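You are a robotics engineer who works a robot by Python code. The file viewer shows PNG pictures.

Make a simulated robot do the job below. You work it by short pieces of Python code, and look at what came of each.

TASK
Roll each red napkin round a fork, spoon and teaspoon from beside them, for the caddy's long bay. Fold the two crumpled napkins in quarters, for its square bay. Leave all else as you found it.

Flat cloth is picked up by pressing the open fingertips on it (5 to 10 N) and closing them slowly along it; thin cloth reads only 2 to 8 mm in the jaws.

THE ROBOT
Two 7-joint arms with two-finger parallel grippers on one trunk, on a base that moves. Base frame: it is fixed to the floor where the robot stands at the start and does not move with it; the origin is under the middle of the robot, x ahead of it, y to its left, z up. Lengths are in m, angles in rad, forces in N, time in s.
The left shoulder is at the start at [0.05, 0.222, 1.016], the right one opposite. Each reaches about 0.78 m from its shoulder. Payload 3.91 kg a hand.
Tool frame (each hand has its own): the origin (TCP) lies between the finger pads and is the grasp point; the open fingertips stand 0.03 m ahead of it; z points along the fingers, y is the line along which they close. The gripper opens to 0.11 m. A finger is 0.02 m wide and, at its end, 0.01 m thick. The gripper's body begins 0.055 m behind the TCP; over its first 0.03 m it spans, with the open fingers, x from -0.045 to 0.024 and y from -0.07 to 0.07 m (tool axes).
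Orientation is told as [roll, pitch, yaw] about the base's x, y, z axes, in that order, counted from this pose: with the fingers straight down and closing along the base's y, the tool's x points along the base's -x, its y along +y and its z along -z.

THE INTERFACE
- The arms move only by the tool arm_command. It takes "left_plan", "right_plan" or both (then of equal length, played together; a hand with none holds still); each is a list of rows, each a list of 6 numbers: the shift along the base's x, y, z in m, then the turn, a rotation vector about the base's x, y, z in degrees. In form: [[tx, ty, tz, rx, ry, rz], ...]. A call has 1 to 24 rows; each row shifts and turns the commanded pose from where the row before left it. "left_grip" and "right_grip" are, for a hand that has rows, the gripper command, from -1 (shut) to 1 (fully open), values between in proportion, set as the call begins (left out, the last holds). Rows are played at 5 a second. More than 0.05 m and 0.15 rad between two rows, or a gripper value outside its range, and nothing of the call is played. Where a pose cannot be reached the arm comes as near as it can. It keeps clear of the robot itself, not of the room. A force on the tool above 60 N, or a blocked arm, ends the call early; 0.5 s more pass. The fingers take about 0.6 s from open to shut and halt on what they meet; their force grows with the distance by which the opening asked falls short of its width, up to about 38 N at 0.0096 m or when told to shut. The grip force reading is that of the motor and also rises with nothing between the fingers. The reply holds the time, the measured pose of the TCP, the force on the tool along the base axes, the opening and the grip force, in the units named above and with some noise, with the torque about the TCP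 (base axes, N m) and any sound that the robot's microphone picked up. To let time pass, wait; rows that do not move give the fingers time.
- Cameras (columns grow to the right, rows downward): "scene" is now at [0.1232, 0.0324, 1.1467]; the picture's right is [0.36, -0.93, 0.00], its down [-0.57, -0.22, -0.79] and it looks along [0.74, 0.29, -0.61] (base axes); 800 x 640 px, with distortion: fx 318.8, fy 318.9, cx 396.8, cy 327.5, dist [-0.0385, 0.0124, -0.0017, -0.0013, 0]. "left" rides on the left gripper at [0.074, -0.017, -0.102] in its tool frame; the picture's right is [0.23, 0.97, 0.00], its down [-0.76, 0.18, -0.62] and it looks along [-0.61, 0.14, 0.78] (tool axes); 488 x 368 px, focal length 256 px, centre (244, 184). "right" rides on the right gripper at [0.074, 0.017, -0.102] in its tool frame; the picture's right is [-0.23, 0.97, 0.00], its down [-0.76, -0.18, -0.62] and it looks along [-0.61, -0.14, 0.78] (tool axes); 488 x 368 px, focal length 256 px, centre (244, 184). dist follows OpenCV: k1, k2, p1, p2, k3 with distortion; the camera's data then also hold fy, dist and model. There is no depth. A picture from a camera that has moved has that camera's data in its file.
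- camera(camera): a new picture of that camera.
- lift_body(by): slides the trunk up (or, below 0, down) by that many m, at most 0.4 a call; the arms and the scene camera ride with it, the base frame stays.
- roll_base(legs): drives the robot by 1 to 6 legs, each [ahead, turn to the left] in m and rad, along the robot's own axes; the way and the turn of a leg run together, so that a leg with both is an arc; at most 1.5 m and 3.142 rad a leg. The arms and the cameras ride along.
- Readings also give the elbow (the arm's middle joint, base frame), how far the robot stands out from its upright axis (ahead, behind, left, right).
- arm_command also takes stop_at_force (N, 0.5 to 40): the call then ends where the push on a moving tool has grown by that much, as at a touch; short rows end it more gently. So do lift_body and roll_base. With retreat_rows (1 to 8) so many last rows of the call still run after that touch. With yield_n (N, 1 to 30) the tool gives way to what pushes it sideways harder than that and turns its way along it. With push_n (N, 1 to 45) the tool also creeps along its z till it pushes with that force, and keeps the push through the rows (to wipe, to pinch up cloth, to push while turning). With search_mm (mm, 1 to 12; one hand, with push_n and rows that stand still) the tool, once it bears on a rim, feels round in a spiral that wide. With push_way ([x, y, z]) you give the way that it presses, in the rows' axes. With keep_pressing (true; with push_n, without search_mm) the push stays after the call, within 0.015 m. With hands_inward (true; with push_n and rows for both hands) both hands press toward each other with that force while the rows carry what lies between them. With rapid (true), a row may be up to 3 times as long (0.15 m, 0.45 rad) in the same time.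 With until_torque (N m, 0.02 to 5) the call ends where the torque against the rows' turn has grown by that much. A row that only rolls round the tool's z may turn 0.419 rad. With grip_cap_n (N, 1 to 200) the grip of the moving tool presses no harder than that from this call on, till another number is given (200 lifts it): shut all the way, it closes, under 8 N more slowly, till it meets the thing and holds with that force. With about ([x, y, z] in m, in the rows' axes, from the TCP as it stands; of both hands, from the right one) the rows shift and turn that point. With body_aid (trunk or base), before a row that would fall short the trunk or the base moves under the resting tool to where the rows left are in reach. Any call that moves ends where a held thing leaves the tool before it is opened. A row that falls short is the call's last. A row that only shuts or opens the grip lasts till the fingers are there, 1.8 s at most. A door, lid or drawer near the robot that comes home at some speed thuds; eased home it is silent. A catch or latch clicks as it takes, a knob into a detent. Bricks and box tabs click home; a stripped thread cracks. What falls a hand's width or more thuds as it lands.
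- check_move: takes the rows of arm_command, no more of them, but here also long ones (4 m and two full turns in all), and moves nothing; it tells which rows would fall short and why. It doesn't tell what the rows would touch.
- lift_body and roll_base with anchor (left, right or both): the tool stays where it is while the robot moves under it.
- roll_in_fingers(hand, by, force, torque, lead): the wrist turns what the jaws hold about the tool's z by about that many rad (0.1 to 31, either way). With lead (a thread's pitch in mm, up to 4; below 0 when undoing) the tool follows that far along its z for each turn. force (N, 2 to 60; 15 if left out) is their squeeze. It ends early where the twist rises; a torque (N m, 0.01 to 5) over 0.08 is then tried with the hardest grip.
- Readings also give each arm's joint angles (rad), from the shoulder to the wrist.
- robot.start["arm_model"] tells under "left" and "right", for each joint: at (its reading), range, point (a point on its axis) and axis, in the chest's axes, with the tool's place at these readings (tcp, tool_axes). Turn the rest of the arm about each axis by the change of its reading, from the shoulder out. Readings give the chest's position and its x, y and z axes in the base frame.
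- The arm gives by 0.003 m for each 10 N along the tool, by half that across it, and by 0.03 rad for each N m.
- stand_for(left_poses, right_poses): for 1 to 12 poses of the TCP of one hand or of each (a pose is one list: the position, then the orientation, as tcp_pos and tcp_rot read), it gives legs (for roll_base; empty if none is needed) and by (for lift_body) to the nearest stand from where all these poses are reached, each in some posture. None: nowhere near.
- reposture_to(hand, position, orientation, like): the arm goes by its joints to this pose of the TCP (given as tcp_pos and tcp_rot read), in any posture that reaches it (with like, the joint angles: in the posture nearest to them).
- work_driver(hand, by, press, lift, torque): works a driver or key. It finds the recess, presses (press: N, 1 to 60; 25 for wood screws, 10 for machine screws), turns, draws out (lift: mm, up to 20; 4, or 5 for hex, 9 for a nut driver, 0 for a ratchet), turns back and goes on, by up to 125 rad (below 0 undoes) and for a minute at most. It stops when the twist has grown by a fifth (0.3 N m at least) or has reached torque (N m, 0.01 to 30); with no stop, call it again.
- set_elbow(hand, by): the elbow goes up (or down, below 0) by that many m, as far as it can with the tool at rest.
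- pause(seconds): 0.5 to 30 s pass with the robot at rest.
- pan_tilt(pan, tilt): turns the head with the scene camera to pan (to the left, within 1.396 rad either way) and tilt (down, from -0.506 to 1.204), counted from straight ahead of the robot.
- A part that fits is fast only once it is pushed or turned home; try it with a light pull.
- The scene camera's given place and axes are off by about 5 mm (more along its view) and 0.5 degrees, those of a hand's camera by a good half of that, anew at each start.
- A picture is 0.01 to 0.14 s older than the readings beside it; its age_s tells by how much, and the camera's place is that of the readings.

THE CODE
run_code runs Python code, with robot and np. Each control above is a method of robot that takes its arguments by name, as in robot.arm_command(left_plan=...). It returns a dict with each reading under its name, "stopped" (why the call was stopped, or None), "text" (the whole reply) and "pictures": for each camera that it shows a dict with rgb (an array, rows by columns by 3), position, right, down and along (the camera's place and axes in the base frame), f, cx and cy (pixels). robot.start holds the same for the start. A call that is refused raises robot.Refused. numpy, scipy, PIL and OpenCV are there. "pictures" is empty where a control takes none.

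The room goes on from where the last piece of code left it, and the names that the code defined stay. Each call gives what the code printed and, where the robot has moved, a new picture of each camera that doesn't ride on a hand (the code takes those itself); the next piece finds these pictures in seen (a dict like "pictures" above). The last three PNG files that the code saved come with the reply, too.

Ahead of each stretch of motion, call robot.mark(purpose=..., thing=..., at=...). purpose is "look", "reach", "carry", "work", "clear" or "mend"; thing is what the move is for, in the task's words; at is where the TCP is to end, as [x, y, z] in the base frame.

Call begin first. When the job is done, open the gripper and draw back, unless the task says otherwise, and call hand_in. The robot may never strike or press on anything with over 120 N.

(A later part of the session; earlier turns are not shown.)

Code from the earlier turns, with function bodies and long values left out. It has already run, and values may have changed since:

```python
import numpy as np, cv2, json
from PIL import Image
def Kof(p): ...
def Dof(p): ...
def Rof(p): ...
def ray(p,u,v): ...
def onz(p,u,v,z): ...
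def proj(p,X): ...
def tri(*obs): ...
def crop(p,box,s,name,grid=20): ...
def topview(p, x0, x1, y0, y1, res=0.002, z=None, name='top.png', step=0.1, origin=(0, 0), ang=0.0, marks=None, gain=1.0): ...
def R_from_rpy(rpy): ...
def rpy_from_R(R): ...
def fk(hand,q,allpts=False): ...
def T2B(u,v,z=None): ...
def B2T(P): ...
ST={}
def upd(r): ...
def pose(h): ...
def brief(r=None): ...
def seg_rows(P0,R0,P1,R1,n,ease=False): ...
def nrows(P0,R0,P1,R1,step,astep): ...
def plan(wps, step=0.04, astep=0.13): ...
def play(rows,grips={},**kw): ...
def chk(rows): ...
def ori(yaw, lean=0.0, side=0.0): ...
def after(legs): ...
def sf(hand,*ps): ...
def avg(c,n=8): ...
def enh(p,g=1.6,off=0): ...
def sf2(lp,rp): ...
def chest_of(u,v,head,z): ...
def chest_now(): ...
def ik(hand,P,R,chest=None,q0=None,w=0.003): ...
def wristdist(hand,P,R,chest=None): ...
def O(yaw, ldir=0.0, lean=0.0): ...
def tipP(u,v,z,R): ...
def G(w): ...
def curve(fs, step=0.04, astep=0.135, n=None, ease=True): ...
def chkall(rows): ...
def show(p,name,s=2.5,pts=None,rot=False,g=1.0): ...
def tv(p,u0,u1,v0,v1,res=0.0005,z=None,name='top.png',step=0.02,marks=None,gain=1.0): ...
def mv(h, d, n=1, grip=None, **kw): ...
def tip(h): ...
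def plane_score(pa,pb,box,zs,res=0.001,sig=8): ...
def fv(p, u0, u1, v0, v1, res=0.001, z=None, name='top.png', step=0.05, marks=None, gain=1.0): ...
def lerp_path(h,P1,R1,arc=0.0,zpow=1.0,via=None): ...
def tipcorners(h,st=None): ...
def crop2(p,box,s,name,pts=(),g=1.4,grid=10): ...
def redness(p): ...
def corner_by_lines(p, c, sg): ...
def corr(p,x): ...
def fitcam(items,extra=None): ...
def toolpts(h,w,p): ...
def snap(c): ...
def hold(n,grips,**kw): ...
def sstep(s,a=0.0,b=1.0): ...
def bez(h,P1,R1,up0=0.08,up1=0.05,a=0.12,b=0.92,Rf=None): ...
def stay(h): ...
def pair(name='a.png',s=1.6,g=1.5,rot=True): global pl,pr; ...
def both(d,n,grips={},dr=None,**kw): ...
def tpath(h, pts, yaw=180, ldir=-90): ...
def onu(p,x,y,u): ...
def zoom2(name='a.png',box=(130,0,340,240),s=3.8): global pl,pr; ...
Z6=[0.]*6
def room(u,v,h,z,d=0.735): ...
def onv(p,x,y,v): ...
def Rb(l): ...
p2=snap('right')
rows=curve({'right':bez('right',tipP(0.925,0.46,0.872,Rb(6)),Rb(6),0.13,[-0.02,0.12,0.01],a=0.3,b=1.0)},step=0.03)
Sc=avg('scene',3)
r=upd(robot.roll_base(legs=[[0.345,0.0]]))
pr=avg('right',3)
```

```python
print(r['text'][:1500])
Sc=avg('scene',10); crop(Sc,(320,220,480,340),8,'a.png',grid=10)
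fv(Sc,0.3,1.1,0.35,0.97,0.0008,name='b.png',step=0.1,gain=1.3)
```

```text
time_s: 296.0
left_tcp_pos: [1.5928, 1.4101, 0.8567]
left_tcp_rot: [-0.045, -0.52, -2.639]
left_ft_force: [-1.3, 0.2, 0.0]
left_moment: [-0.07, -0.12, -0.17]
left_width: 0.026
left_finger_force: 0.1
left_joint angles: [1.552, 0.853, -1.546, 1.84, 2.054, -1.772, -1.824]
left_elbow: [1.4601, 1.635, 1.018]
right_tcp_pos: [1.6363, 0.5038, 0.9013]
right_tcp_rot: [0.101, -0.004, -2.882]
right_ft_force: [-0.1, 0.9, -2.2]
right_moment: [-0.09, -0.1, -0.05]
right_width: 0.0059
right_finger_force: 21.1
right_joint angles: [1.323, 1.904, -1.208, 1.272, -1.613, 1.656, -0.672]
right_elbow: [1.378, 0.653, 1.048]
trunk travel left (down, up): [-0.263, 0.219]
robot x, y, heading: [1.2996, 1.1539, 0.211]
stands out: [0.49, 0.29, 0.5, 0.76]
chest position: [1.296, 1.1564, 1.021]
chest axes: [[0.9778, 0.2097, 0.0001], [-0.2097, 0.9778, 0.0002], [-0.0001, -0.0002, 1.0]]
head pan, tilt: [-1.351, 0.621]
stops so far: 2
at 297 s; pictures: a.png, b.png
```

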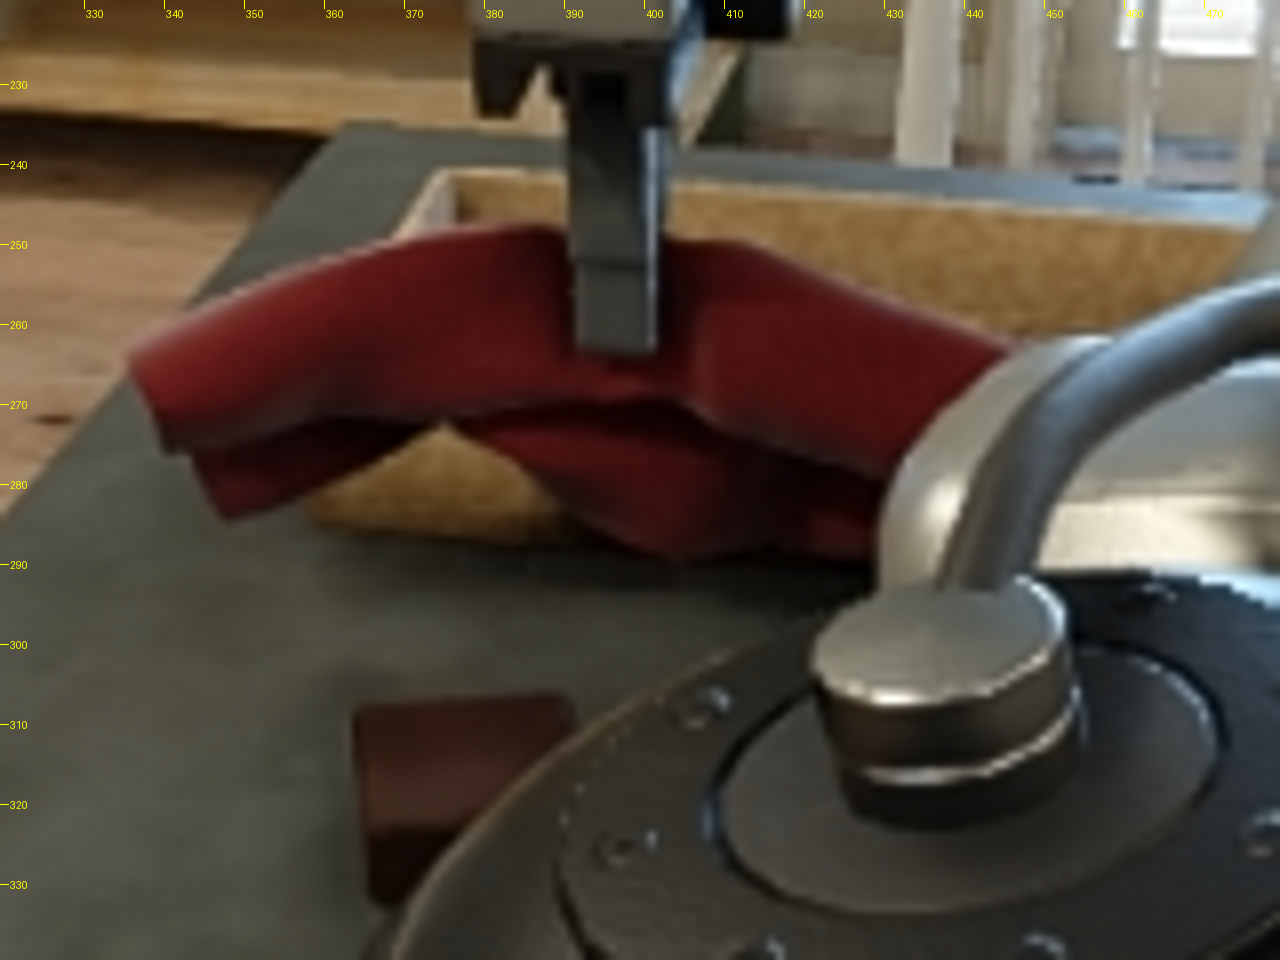

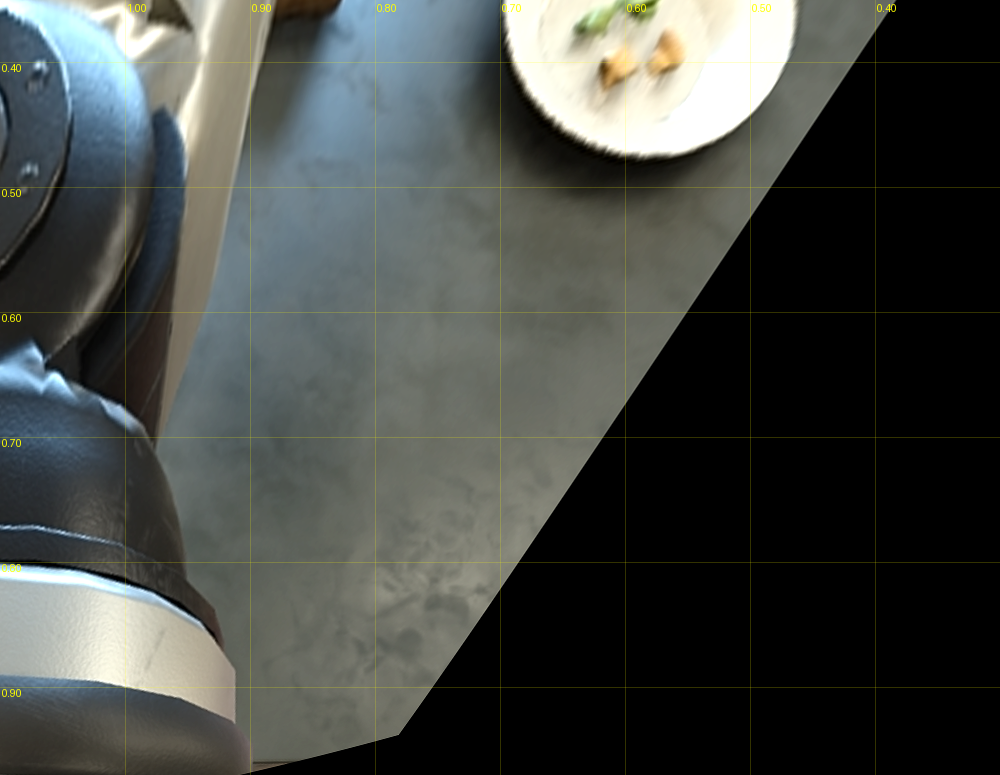

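```python
R2=O(173,-87.3,9)
rows=curve({'right':bez('right',tipP(1.220,0.352,0.868,R2),R2,[-0.03,-0.03,0.004],[0,0.04,0.008])},step=0.022,astep=0.05)
print(len(rows['right']),chkall(rows))
r=play(rows); print(r['stopped']); brief()
pr=avg('right',3); show(pr,'a.png',s=2.2,g=1.3)
fv(pr,1.0,1.42,0.15,0.50,0.0005,z=0.84,name='b.png',step=0.05,gain=1.2)
Sc=avg('scene',5); crop(Sc,(340,200,500,320),8,'c.png',grid=10)
```

```text
7 every row is in reach
None
L T [1.4198 1.3565 0.8567] z [-0.49 -0.1  -0.87] y [ 0.26 -0.96 -0.04] F [-1.4, 0.2, 0.0] w 0.026 g 0.1 q [1.55, 0.86, -1.55, 1.84, 2.05, -1.77, -1.82]
R T [1.2194 0.3567 0.8975] z [ 0.01 -0.16 -0.99] y [-0.12 -0.98  0.16] F [1.0, 0.9, -0.5] w 0.0056 g 20.8 q [1.22, 1.68, -0.94, 0.57, -1.84, 1.6, -1.01]
base T [1.079 1.169] -0.004 chest z 1.021 t 298.6
  > right joints allow a turn about the tool's z of: [4.014, -1.92]
  > stops so far: 2
at 300 s; pictures: scene, a.png, b.png, c.png
```

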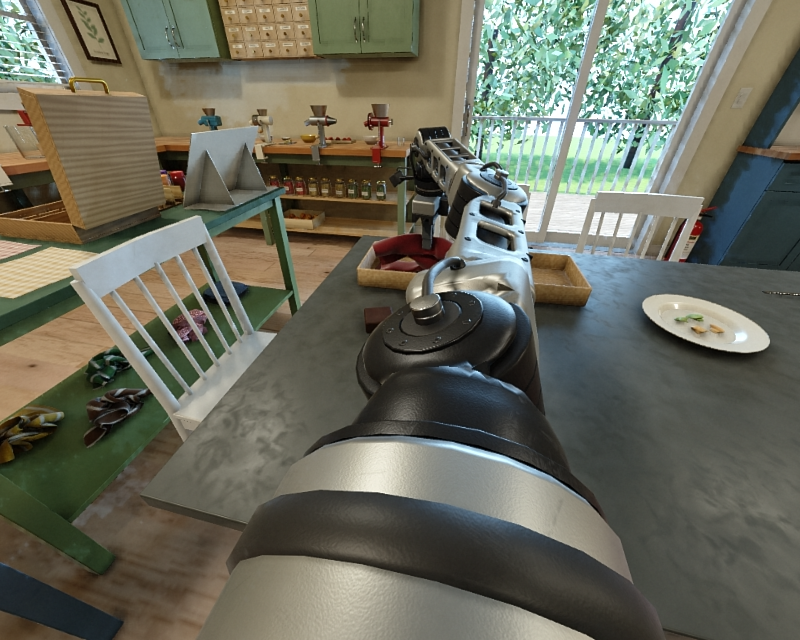

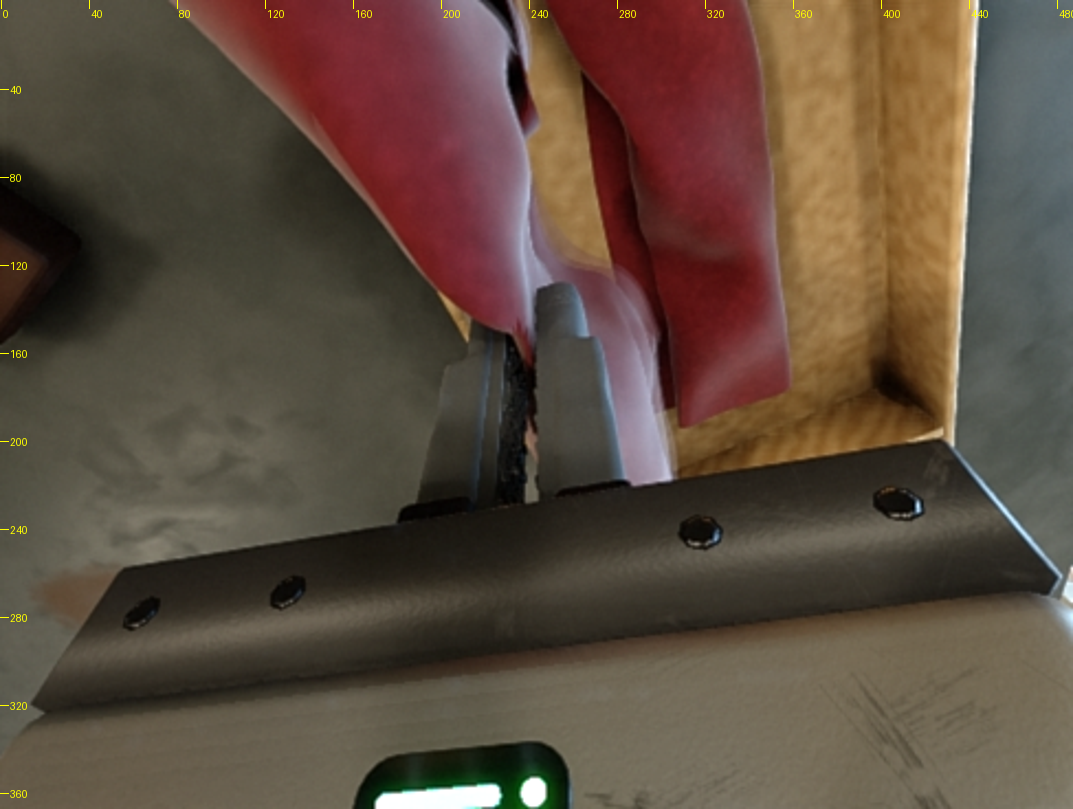

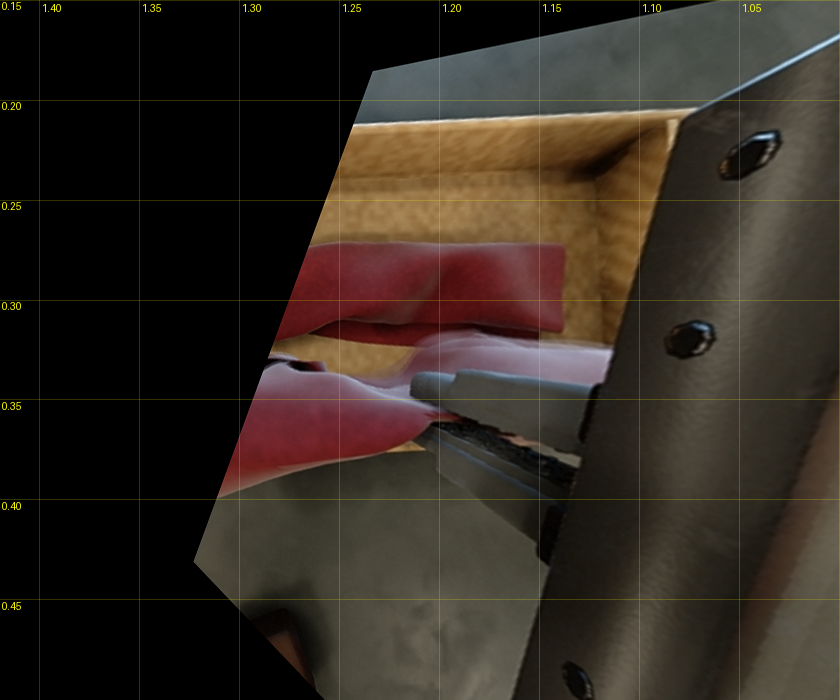

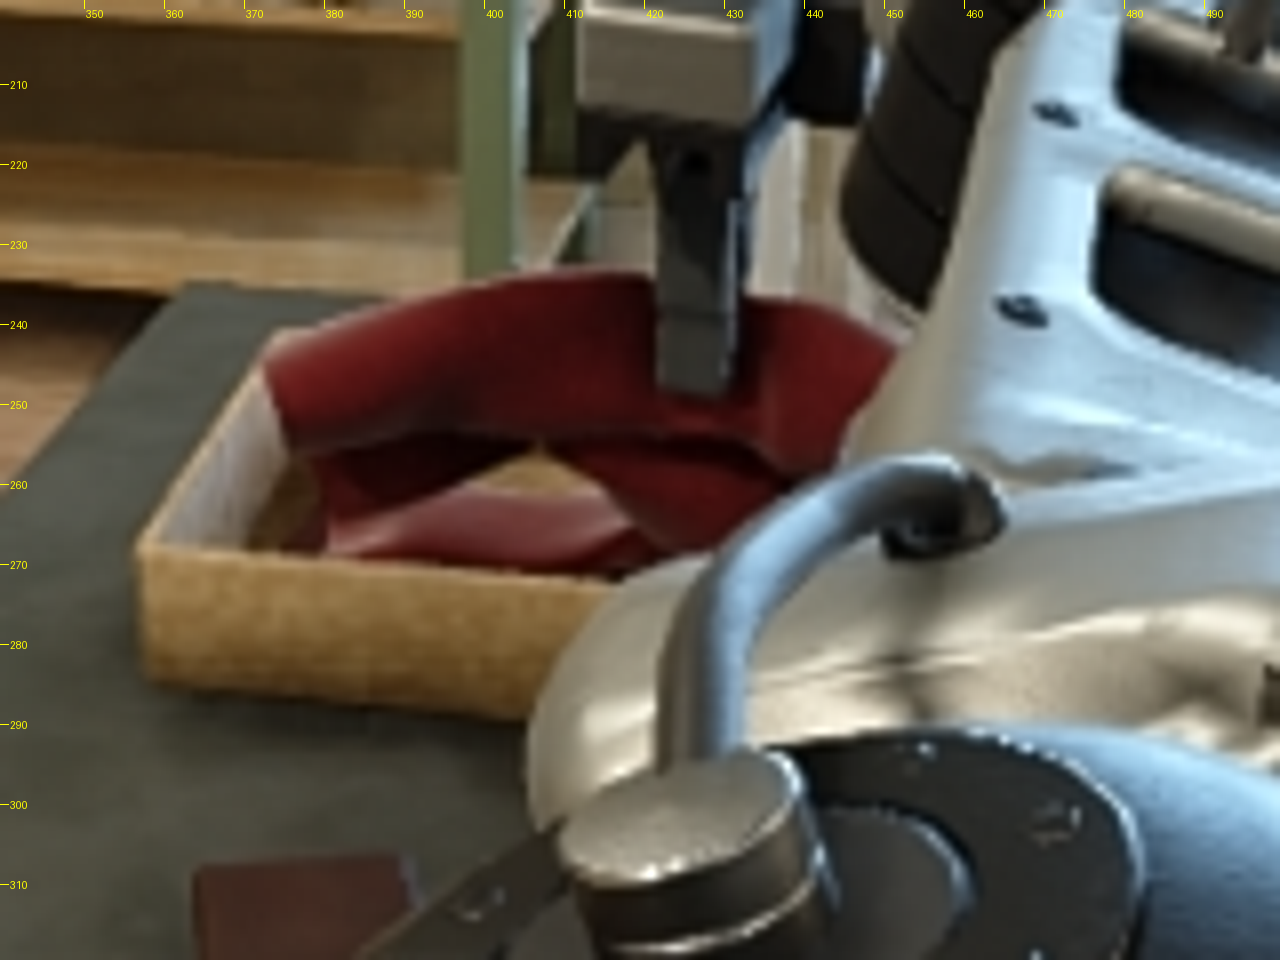

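```python
f=tpath('right',[(1.221,0.342,0.835,12),(1.222,0.328,0.805,17),(1.222,0.314,0.783,21)],yaw=175,ldir=-87.3)
rows=curve({'right':f},step=0.013,astep=0.04)
print(len(rows['right']),chkall(rows))
r=play(rows); print(r['stopped']); brief()
pr=snap('right'); show(pr,'a.png',s=2.2,g=1.3)
fv(pr,1.0,1.42,0.15,0.45,0.0005,z=0.785,name='b.png',step=0.05,gain=1.2)
Sc=avg('scene',5); crop(Sc,(340,200,500,320),8,'c.png',grid=10)
```

```text
9 every row is in reach
None
L T [1.4197 1.3571 0.8563] z [-0.49 -0.1  -0.87] y [ 0.26 -0.96 -0.04] F [-1.2, 0.1, 0.2] w 0.026 g 0.0 q [1.55, 0.85, -1.55, 1.84, 2.05, -1.77, -1.82]
R T [1.2209 0.3247 0.814 ] z [ 0.02 -0.36 -0.93] y [-0.1  -0.93  0.35] F [1.2, 0.3, 5.9] w 0.0052 g 23.3 q [1.15, 1.73, -1.51, 0.67, -1.42, 1.08, -0.93]
base T [1.079 1.169] -0.004 chest z 1.0211 t 302.9
  > right joints allow a turn about the tool's z of: [3.84, -2.094]
  > stops so far: 2
at 303 s; pictures: scene, a.png, b.png, c.png
```

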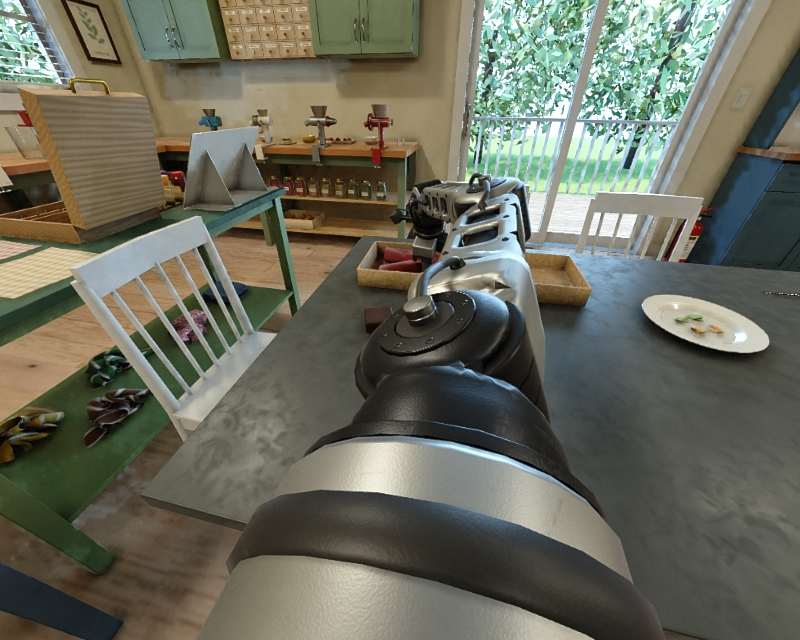

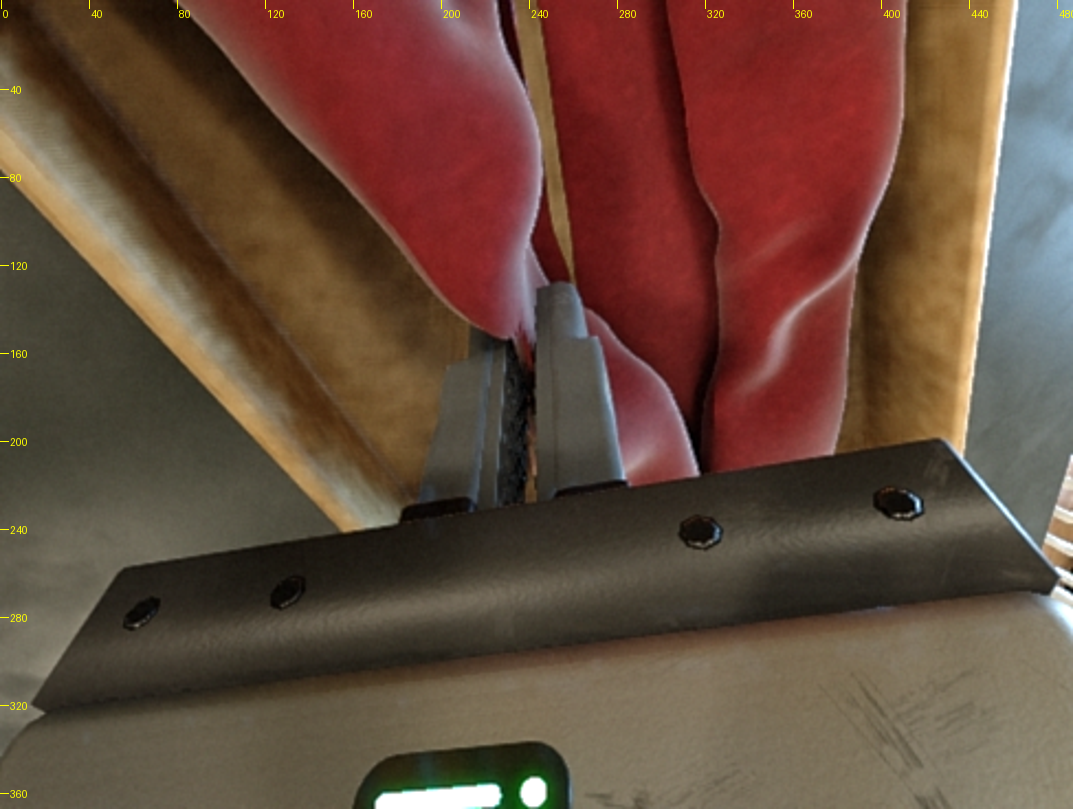

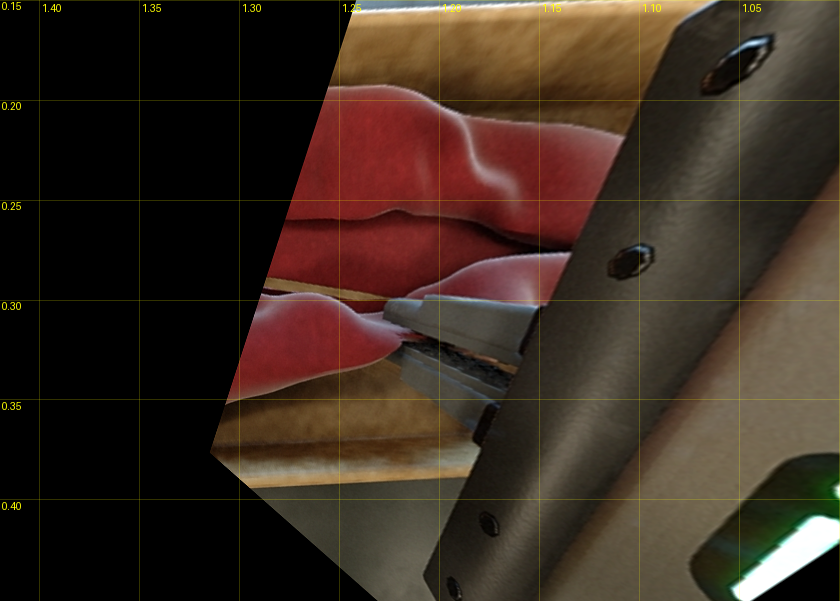

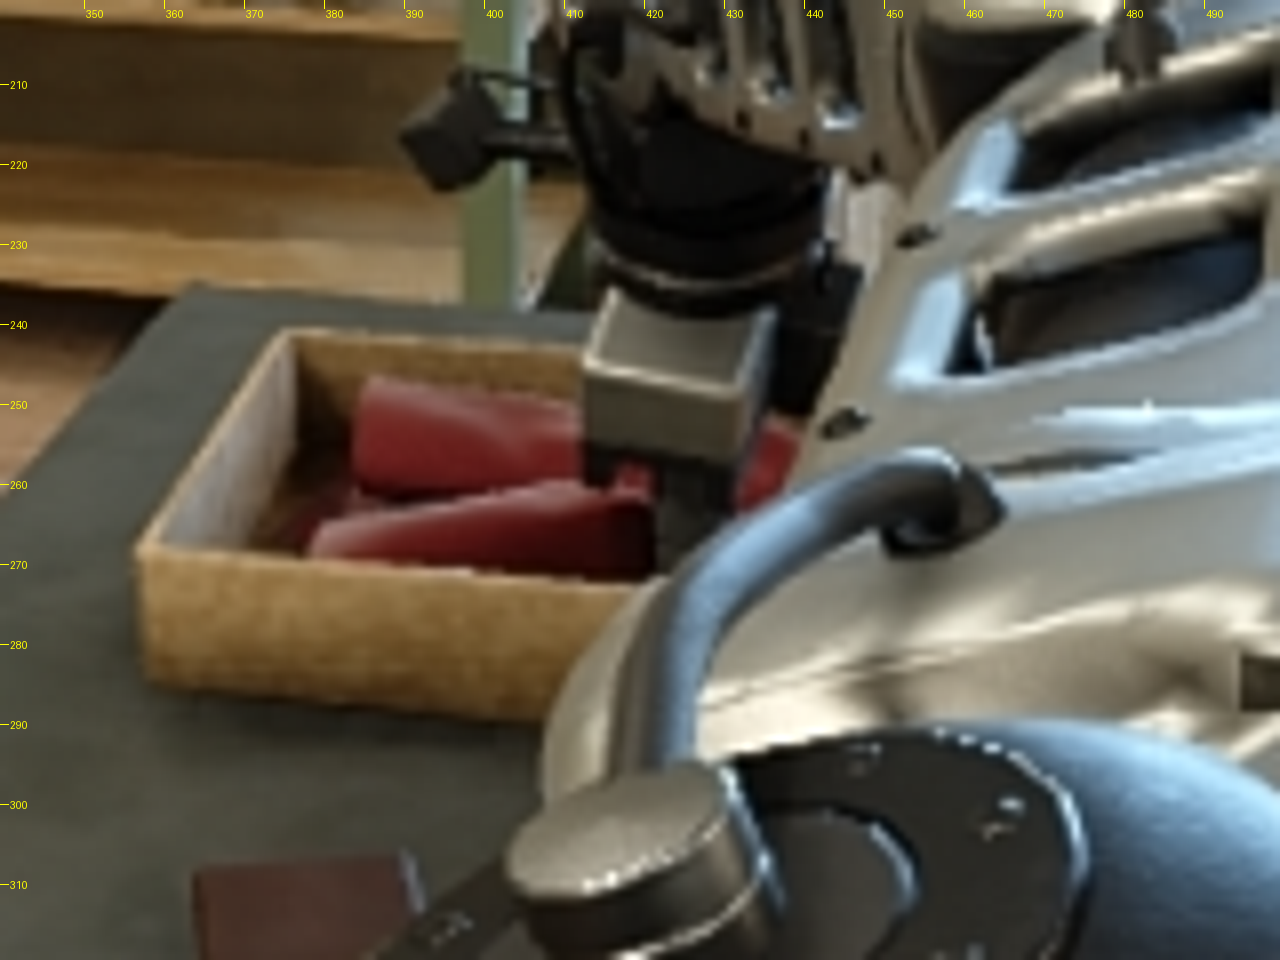

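```python
robot.mark(purpose='clear',thing='left red roll in the long bay',at=[float(x) for x in tipP(1.23,0.345,0.89,O(180,-87.3,22))])
f=tpath('right',[(1.222,0.316,0.790,21),(1.223,0.324,0.82,21),(1.235,0.345,0.89,22)],yaw=178,ldir=-87.3)
rows=curve({'right':f},step=0.018,astep=0.06)
rows={'right':[Z6,Z6]+rows['right']}
print(len(rows['right']),chkall(rows))
r=play(rows,{'right':G(0.03)}); print(r['stopped']); brief()
pr=avg('right',3); show(pr,'a.png',s=2.2,g=1.3)
fv(pr,1.0,1.42,0.15,0.45,0.0005,z=0.78,name='b.png',step=0.05,gain=1.2)
Sc=avg('scene',5); crop(Sc,(340,200,500,320),8,'c.png',grid=10)
```

```text
10 every row is in reach
None
L T [1.4198 1.3565 0.8566] z [-0.49 -0.1  -0.87] y [ 0.26 -0.96 -0.04] F [-1.3, 0.0, 0.3] w 0.026 g 0.1 q [1.55, 0.85, -1.55, 1.84, 2.05, -1.77, -1.82]
R T [1.2349 0.3569 0.9159] z [ 0.01 -0.37 -0.93] y [-0.03 -0.93  0.37] F [-0.5, -0.1, -1.6] w 0.0302 g 0.0 q [1.06, 1.88, -1.08, 0.96, -1.69, 1.36, -0.83]
base T [1.079 1.169] -0.004 chest z 1.021 t 306.4
  > right joints allow a turn about the tool's z of: [3.84, -2.094]
  > stops so far: 2
at 306 s; pictures: scene, a.png, b.png, c.png
```

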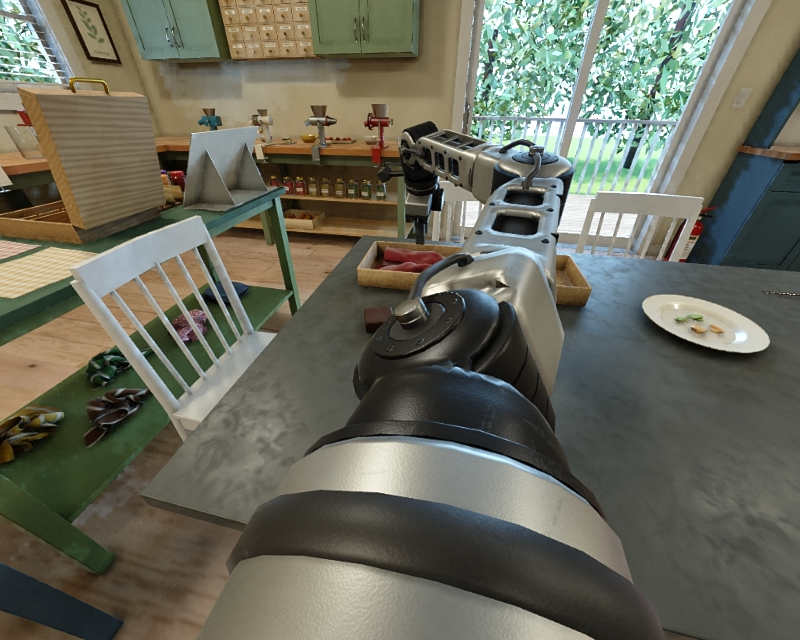

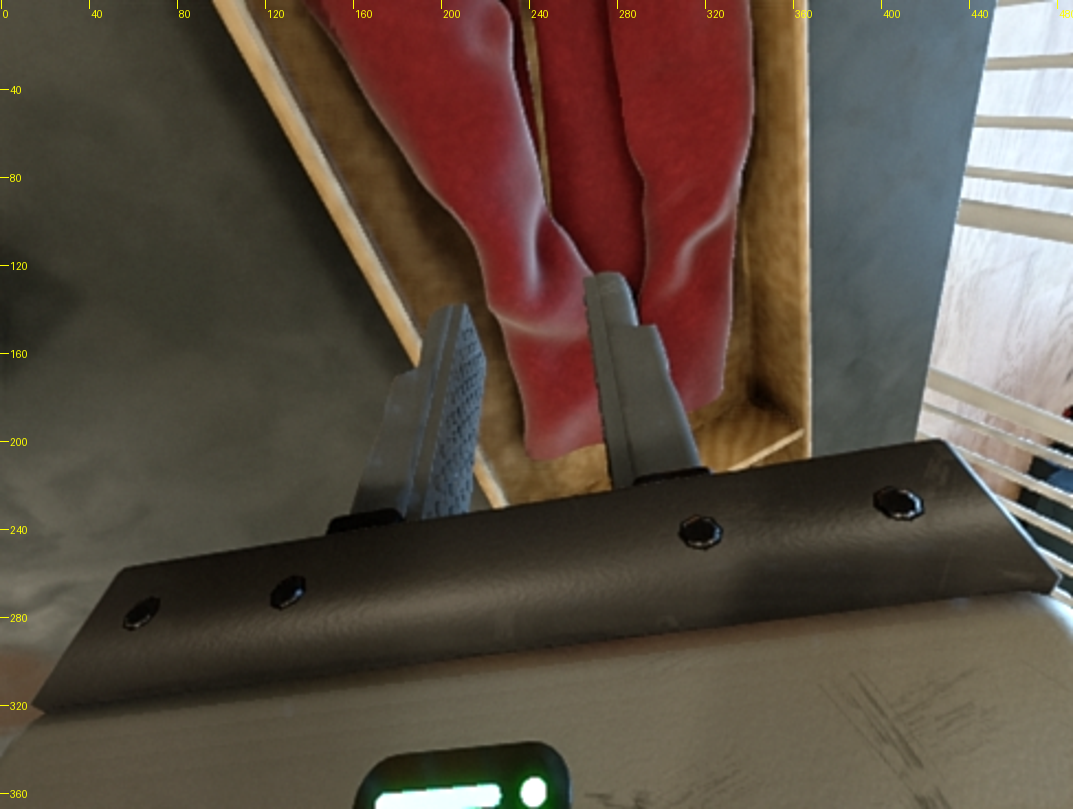

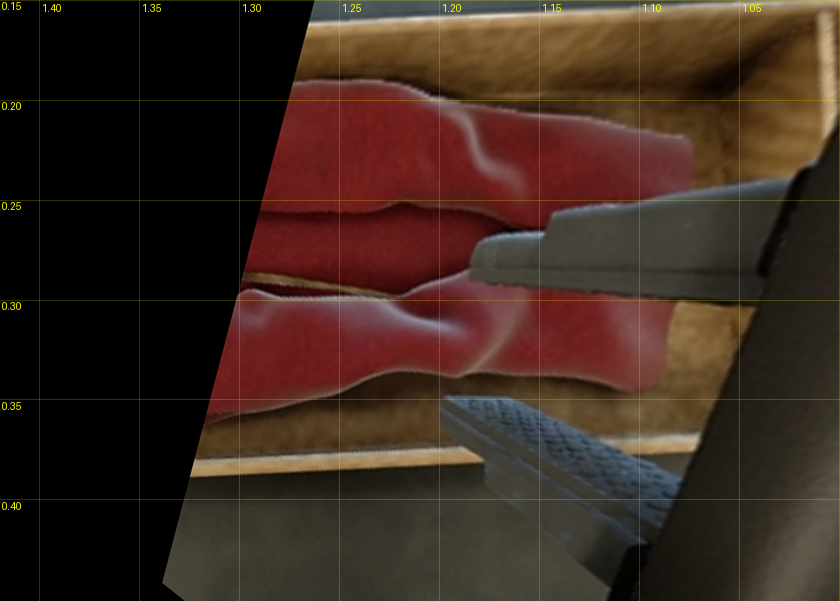

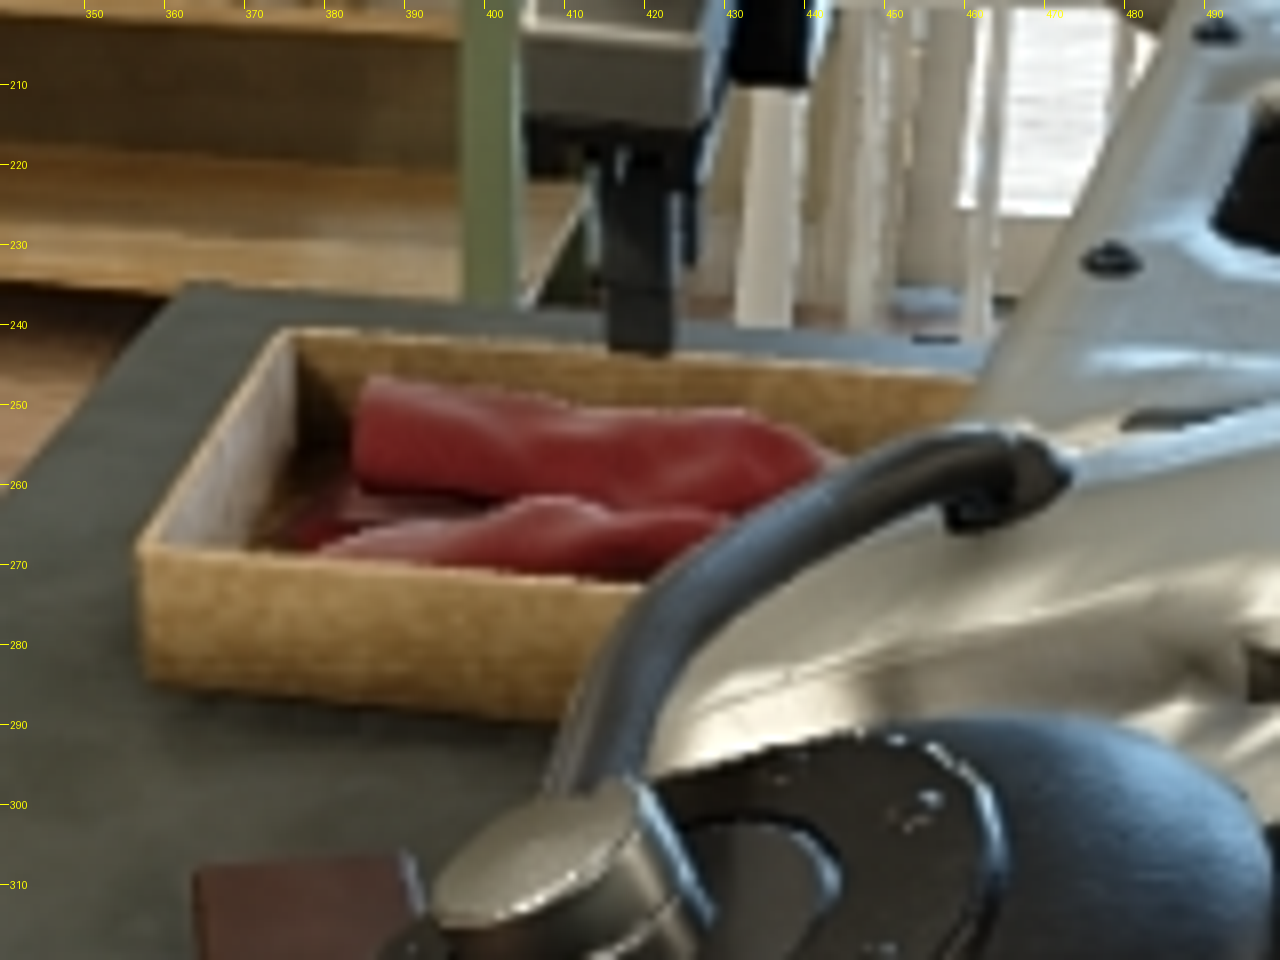

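```python
def Rr(l): return O(92.7,-87.3,l)
robot.mark(purpose='mend',thing='first red roll, to roll it back onto its tail',at=[float(x) for x in tipP(1.232,0.27,0.785,Rr(40))])
print([round(wristdist('right',tipP(1.235,v,z,Rr(l)),Rr(l)),3) for v,z,l in [(0.215,0.82,50),(0.215,0.79,50),(0.215,0.785,53),(0.27,0.785,42)]])
rows=curve({'right':bez('right',tipP(1.235,0.217,0.822,Rr(52)),Rr(52),[0,-0.02,0.0],[0,0.02,0.04],a=0.0,b=0.85)},step=0.03,astep=0.135)
print(len(rows['right']),chkall(rows))
```

```text
[0.579, 0.583, 0.578, 0.547]
14 every row is in reach
at 306 s; pictures: scene
```

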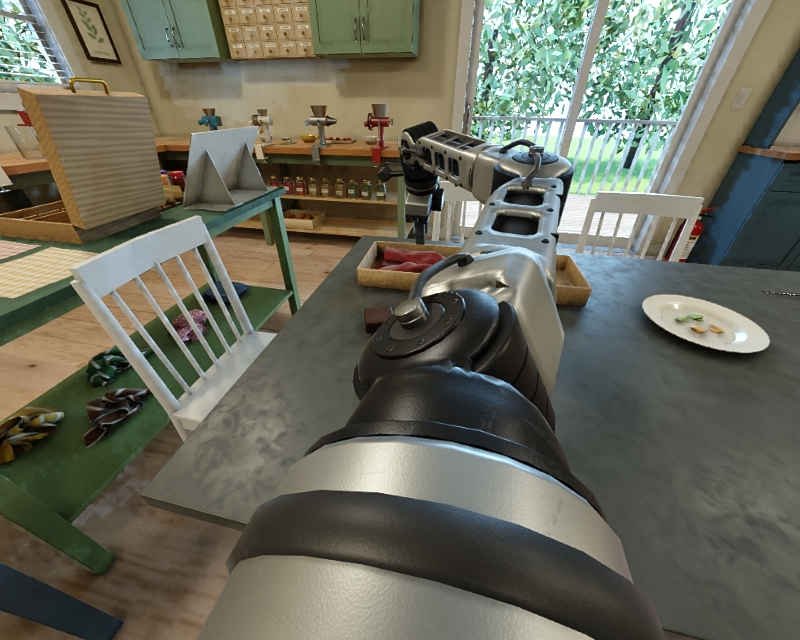

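```python
r=play(rows,{'right':G(0.08)}); print(r['stopped']); brief(); print(B2T(ST['right_elbow']))
pr=avg('right',3); show(pr,'a.png',s=2.2,g=1.3)
fv(pr,1.05,1.42,0.12,0.36,0.0004,z=0.785,name='b.png',step=0.02,gain=1.2)
```

```text
None
L T [1.4199 1.3565 0.8566] z [-0.49 -0.1  -0.87] y [ 0.26 -0.96 -0.04] F [-1.3, 0.3, 0.1] w 0.026 g 0.0 q [1.55, 0.86, -1.55, 1.84, 2.05, -1.77, -1.82]
R T [1.2347 0.24   0.8392] z [ 0.04 -0.79 -0.61] y [-1.   -0.05  0.  ] F [0.6, 1.7, 1.5] w 0.0796 g 0.1 q [1.13, 1.64, -1.66, 0.58, -1.75, 0.54, 0.83]
base T [1.079 1.169] -0.004 chest z 1.021 t 309.6
  > right joints allow a turn about the tool's z of: [2.094, -3.84]
  > stops so far: 2
[1.12283573 0.65144449 1.02      ]
at 310 s; pictures: scene, a.png, b.png
```

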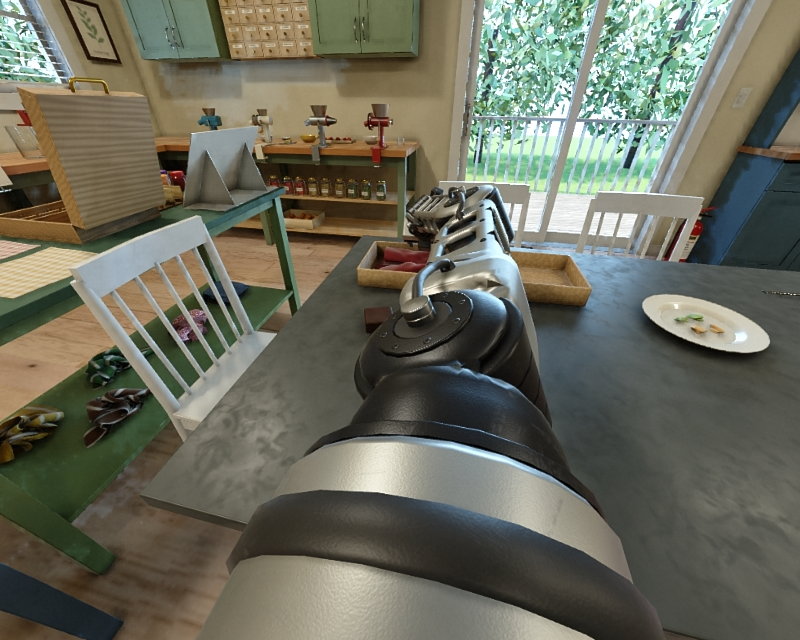

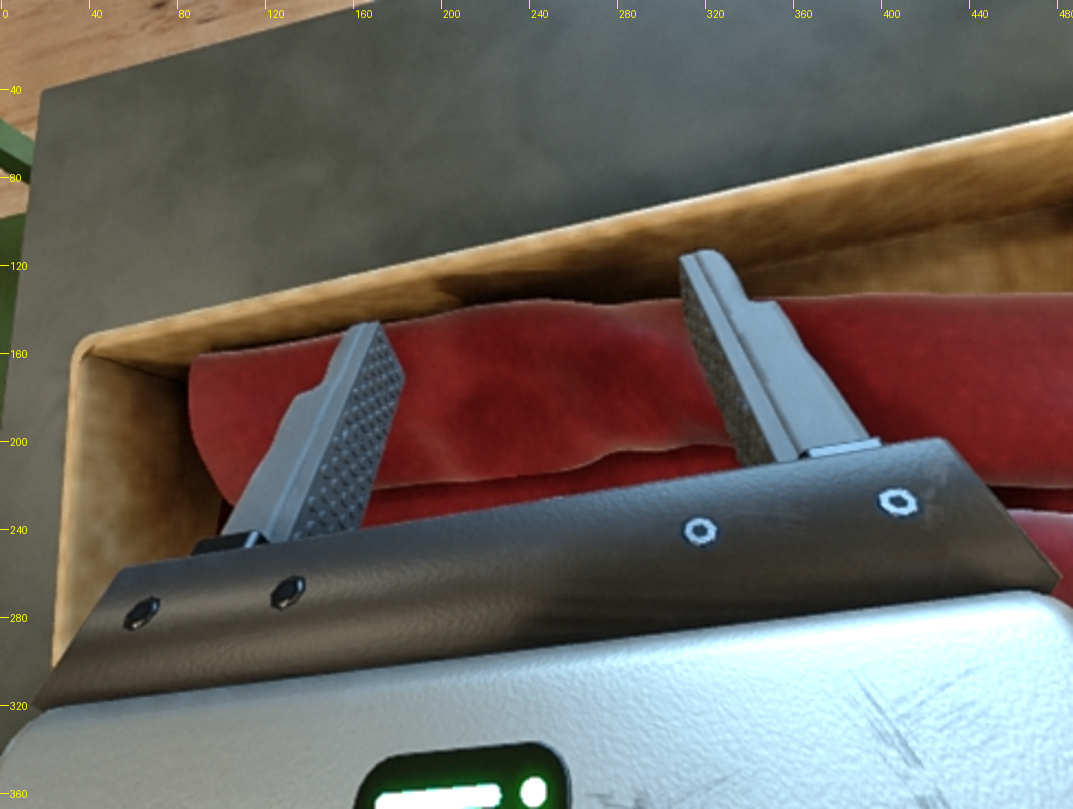

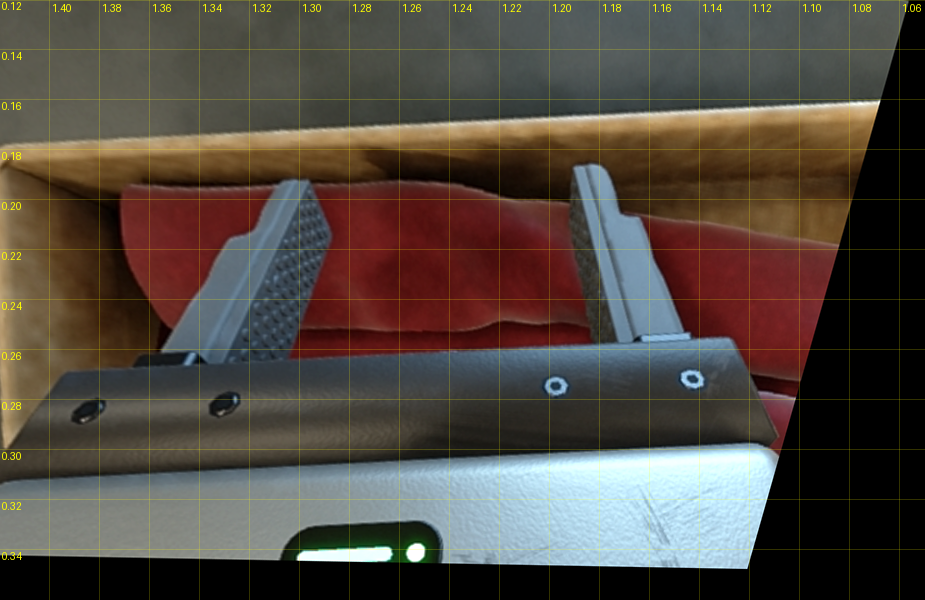

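```python
rows=plan({'right':[(tipP(1.24,0.215,0.799,Rr(52)),Rr(52))]},step=0.008)
r=play(rows); print(r['stopped']); brief()
r=play({'right':[Z6]*2},push_n=4,push_way=[0,0,-1]); print(r['stopped']); brief(); print(tip('right'))
pr=snap('right'); show(pr,'a.png',s=2.2,g=1.3)
```

```text
None
L T [1.4198 1.3565 0.8566] z [-0.49 -0.1  -0.87] y [ 0.26 -0.96 -0.04] F [-1.3, 0.3, 0.1] w 0.026 g 0.1 q [1.55, 0.85, -1.55, 1.84, 2.05, -1.77, -1.82]
R T [1.2389 0.2386 0.8179] z [ 0.04 -0.79 -0.62] y [-1.   -0.05 -0.  ] F [0.6, 2.4, 1.7] w 0.0796 g 0.2 q [1.07, 1.57, -1.74, 0.48, -1.57, 0.48, 0.78]
base T [1.079 1.169] -0.004 chest z 1.021 t 310.8
  > right joints allow a turn about the tool's z of: [2.269, -3.665]
  > stops so far: 2
None
L T [1.4198 1.3565 0.8566] z [-0.49 -0.1  -0.87] y [ 0.26 -0.96 -0.04] F [-1.3, 0.2, 0.1] w 0.026 g 0.1 q [1.55, 0.85, -1.55, 1.84, 2.05, -1.77, -1.82]
R T [1.2389 0.2386 0.8167] z [ 0.04 -0.79 -0.62] y [-1.   -0.05 -0.  ] F [0.4, 1.7, 2.4] w 0.0796 g 0.1 q [1.06, 1.56, -1.74, 0.48, -1.56, 0.47, 0.77]
base T [1.079 1.169] -0.004 chest z 1.021 t 311.4
  > left_mean force: [-1.26, 0.26, 0.1]
  > right_mean force: [0.08, 1.59, 2.05]
  > right joints allow a turn about the tool's z of: [2.269, -3.665]
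  > stops so far: 2
[1.24010996 0.21499017 0.79819318]
at 311 s; pictures: scene, a.png
```

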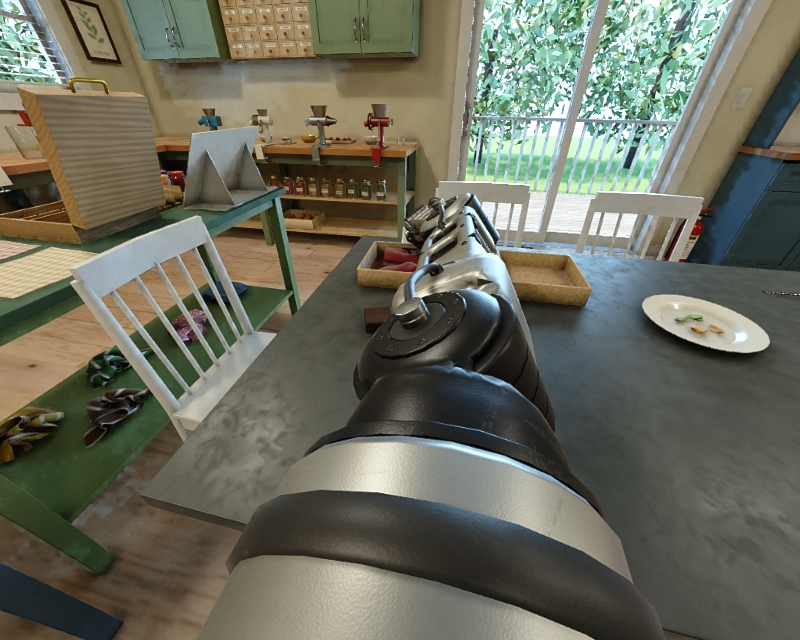

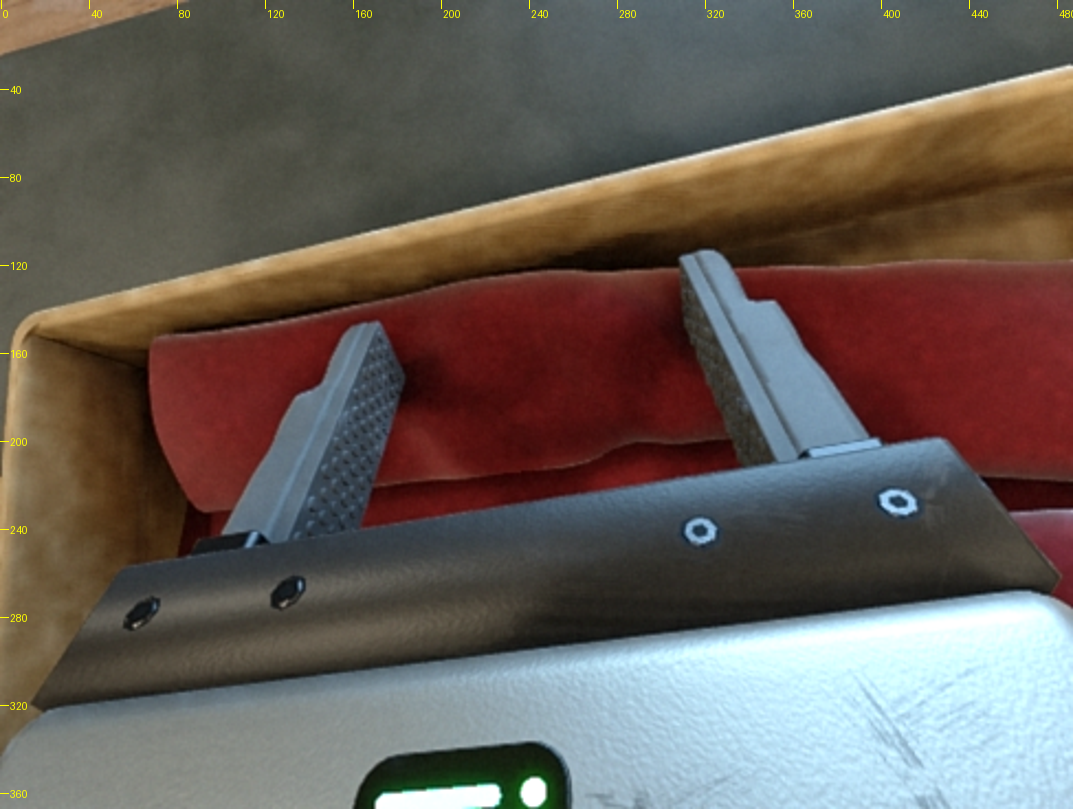

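```python
r=mv('right',[0,0.001,-0.013],3,stop_at_force=5); print(r['stopped']); brief(); t=tip('right'); print(t)
p1=snap('right')
f=tpath('right',[(1.239,0.24,t[2],47),(1.238,0.262,t[2],43)],yaw=92.7,ldir=-87.3)
rows=curve({'right':f},step=0.008,astep=0.03); print(len(rows['right']),chkall(rows))
r=play(rows,stop_at_force=10); print(r['stopped']); brief(); print(tip('right'))
pr=snap('right')
im=Image.fromarray(np.hstack([np.clip(p['rgb'][:270]*1.3,0,255).astype(np.uint8) for p in (p1,pr)])); im.resize((int(im.width*1.6),int(im.height*1.6)),Image.BICUBIC).save('a.png')
fv(pr,1.05,1.42,0.12,0.36,0.0004,z=0.78,name='b.png',step=0.02,gain=1.2)
```

```text
stopped in row 3 (right hand): the force on the tool changed by as much as was asked; the commanded pose now lies on the row's line, as far along as the tool got
STOPPED: stopped in row 3 (right hand): the force on the tool changed by as much as was asked; the commanded pose now lies on the row's line, as far along as the tool got
L T [1.4197 1.3566 0.8565] z [-0.49 -0.1  -0.87] y [ 0.26 -0.96 -0.04] F [-1.4, 0.3, 0.2] w 0.026 g 0.1 q [1.55, 0.85, -1.55, 1.84, 2.05, -1.77, -1.82]
R T [1.2381 0.2386 0.81  ] z [ 0.04 -0.79 -0.62] y [-1.   -0.05  0.  ] F [0.0, 3.1, 1.7] w 0.0796 g 0.2 q [1.03, 1.55, -1.76, 0.46, -1.51, 0.45, 0.77]
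base T [1.079 1.169] -0.004 chest z 1.021 t 312.7
  > right joints allow a turn about the tool's z of: [2.269, -3.665]
  > stops so far: 2
  > stopped in row 3 (right hand): the force on the tool changed by as much as was asked; the commanded pose now lies on the row's line, as far along as the tool got
[1.23924703 0.21502329 0.79154033]
7 every row is in reach
None
L T [1.4197 1.3566 0.8567] z [-0.49 -0.1  -0.87] y [ 0.26 -0.96 -0.04] F [-1.4, 0.5, 0.1] w 0.026 g 0.1 q [1.55, 0.85, -1.55, 1.84, 2.05, -1.77, -1.82]
R T [1.238  0.2835 0.813 ] z [ 0.04 -0.68 -0.73] y [-1.   -0.05 -0.01] F [2.1, 1.1, -0.8] w 0.0796 g 0.0 q [1.08, 1.75, -1.62, 0.84, -1.74, 0.66, 0.91]
base T [1.079 1.169] -0.004 chest z 1.021 t 315.1
  > right joints allow a turn about the tool's z of: [2.094, -3.84]
  > stops so far: 2
[1.23908494 0.26299767 0.79113184]
at 315 s; pictures: scene, a.png, b.png
```

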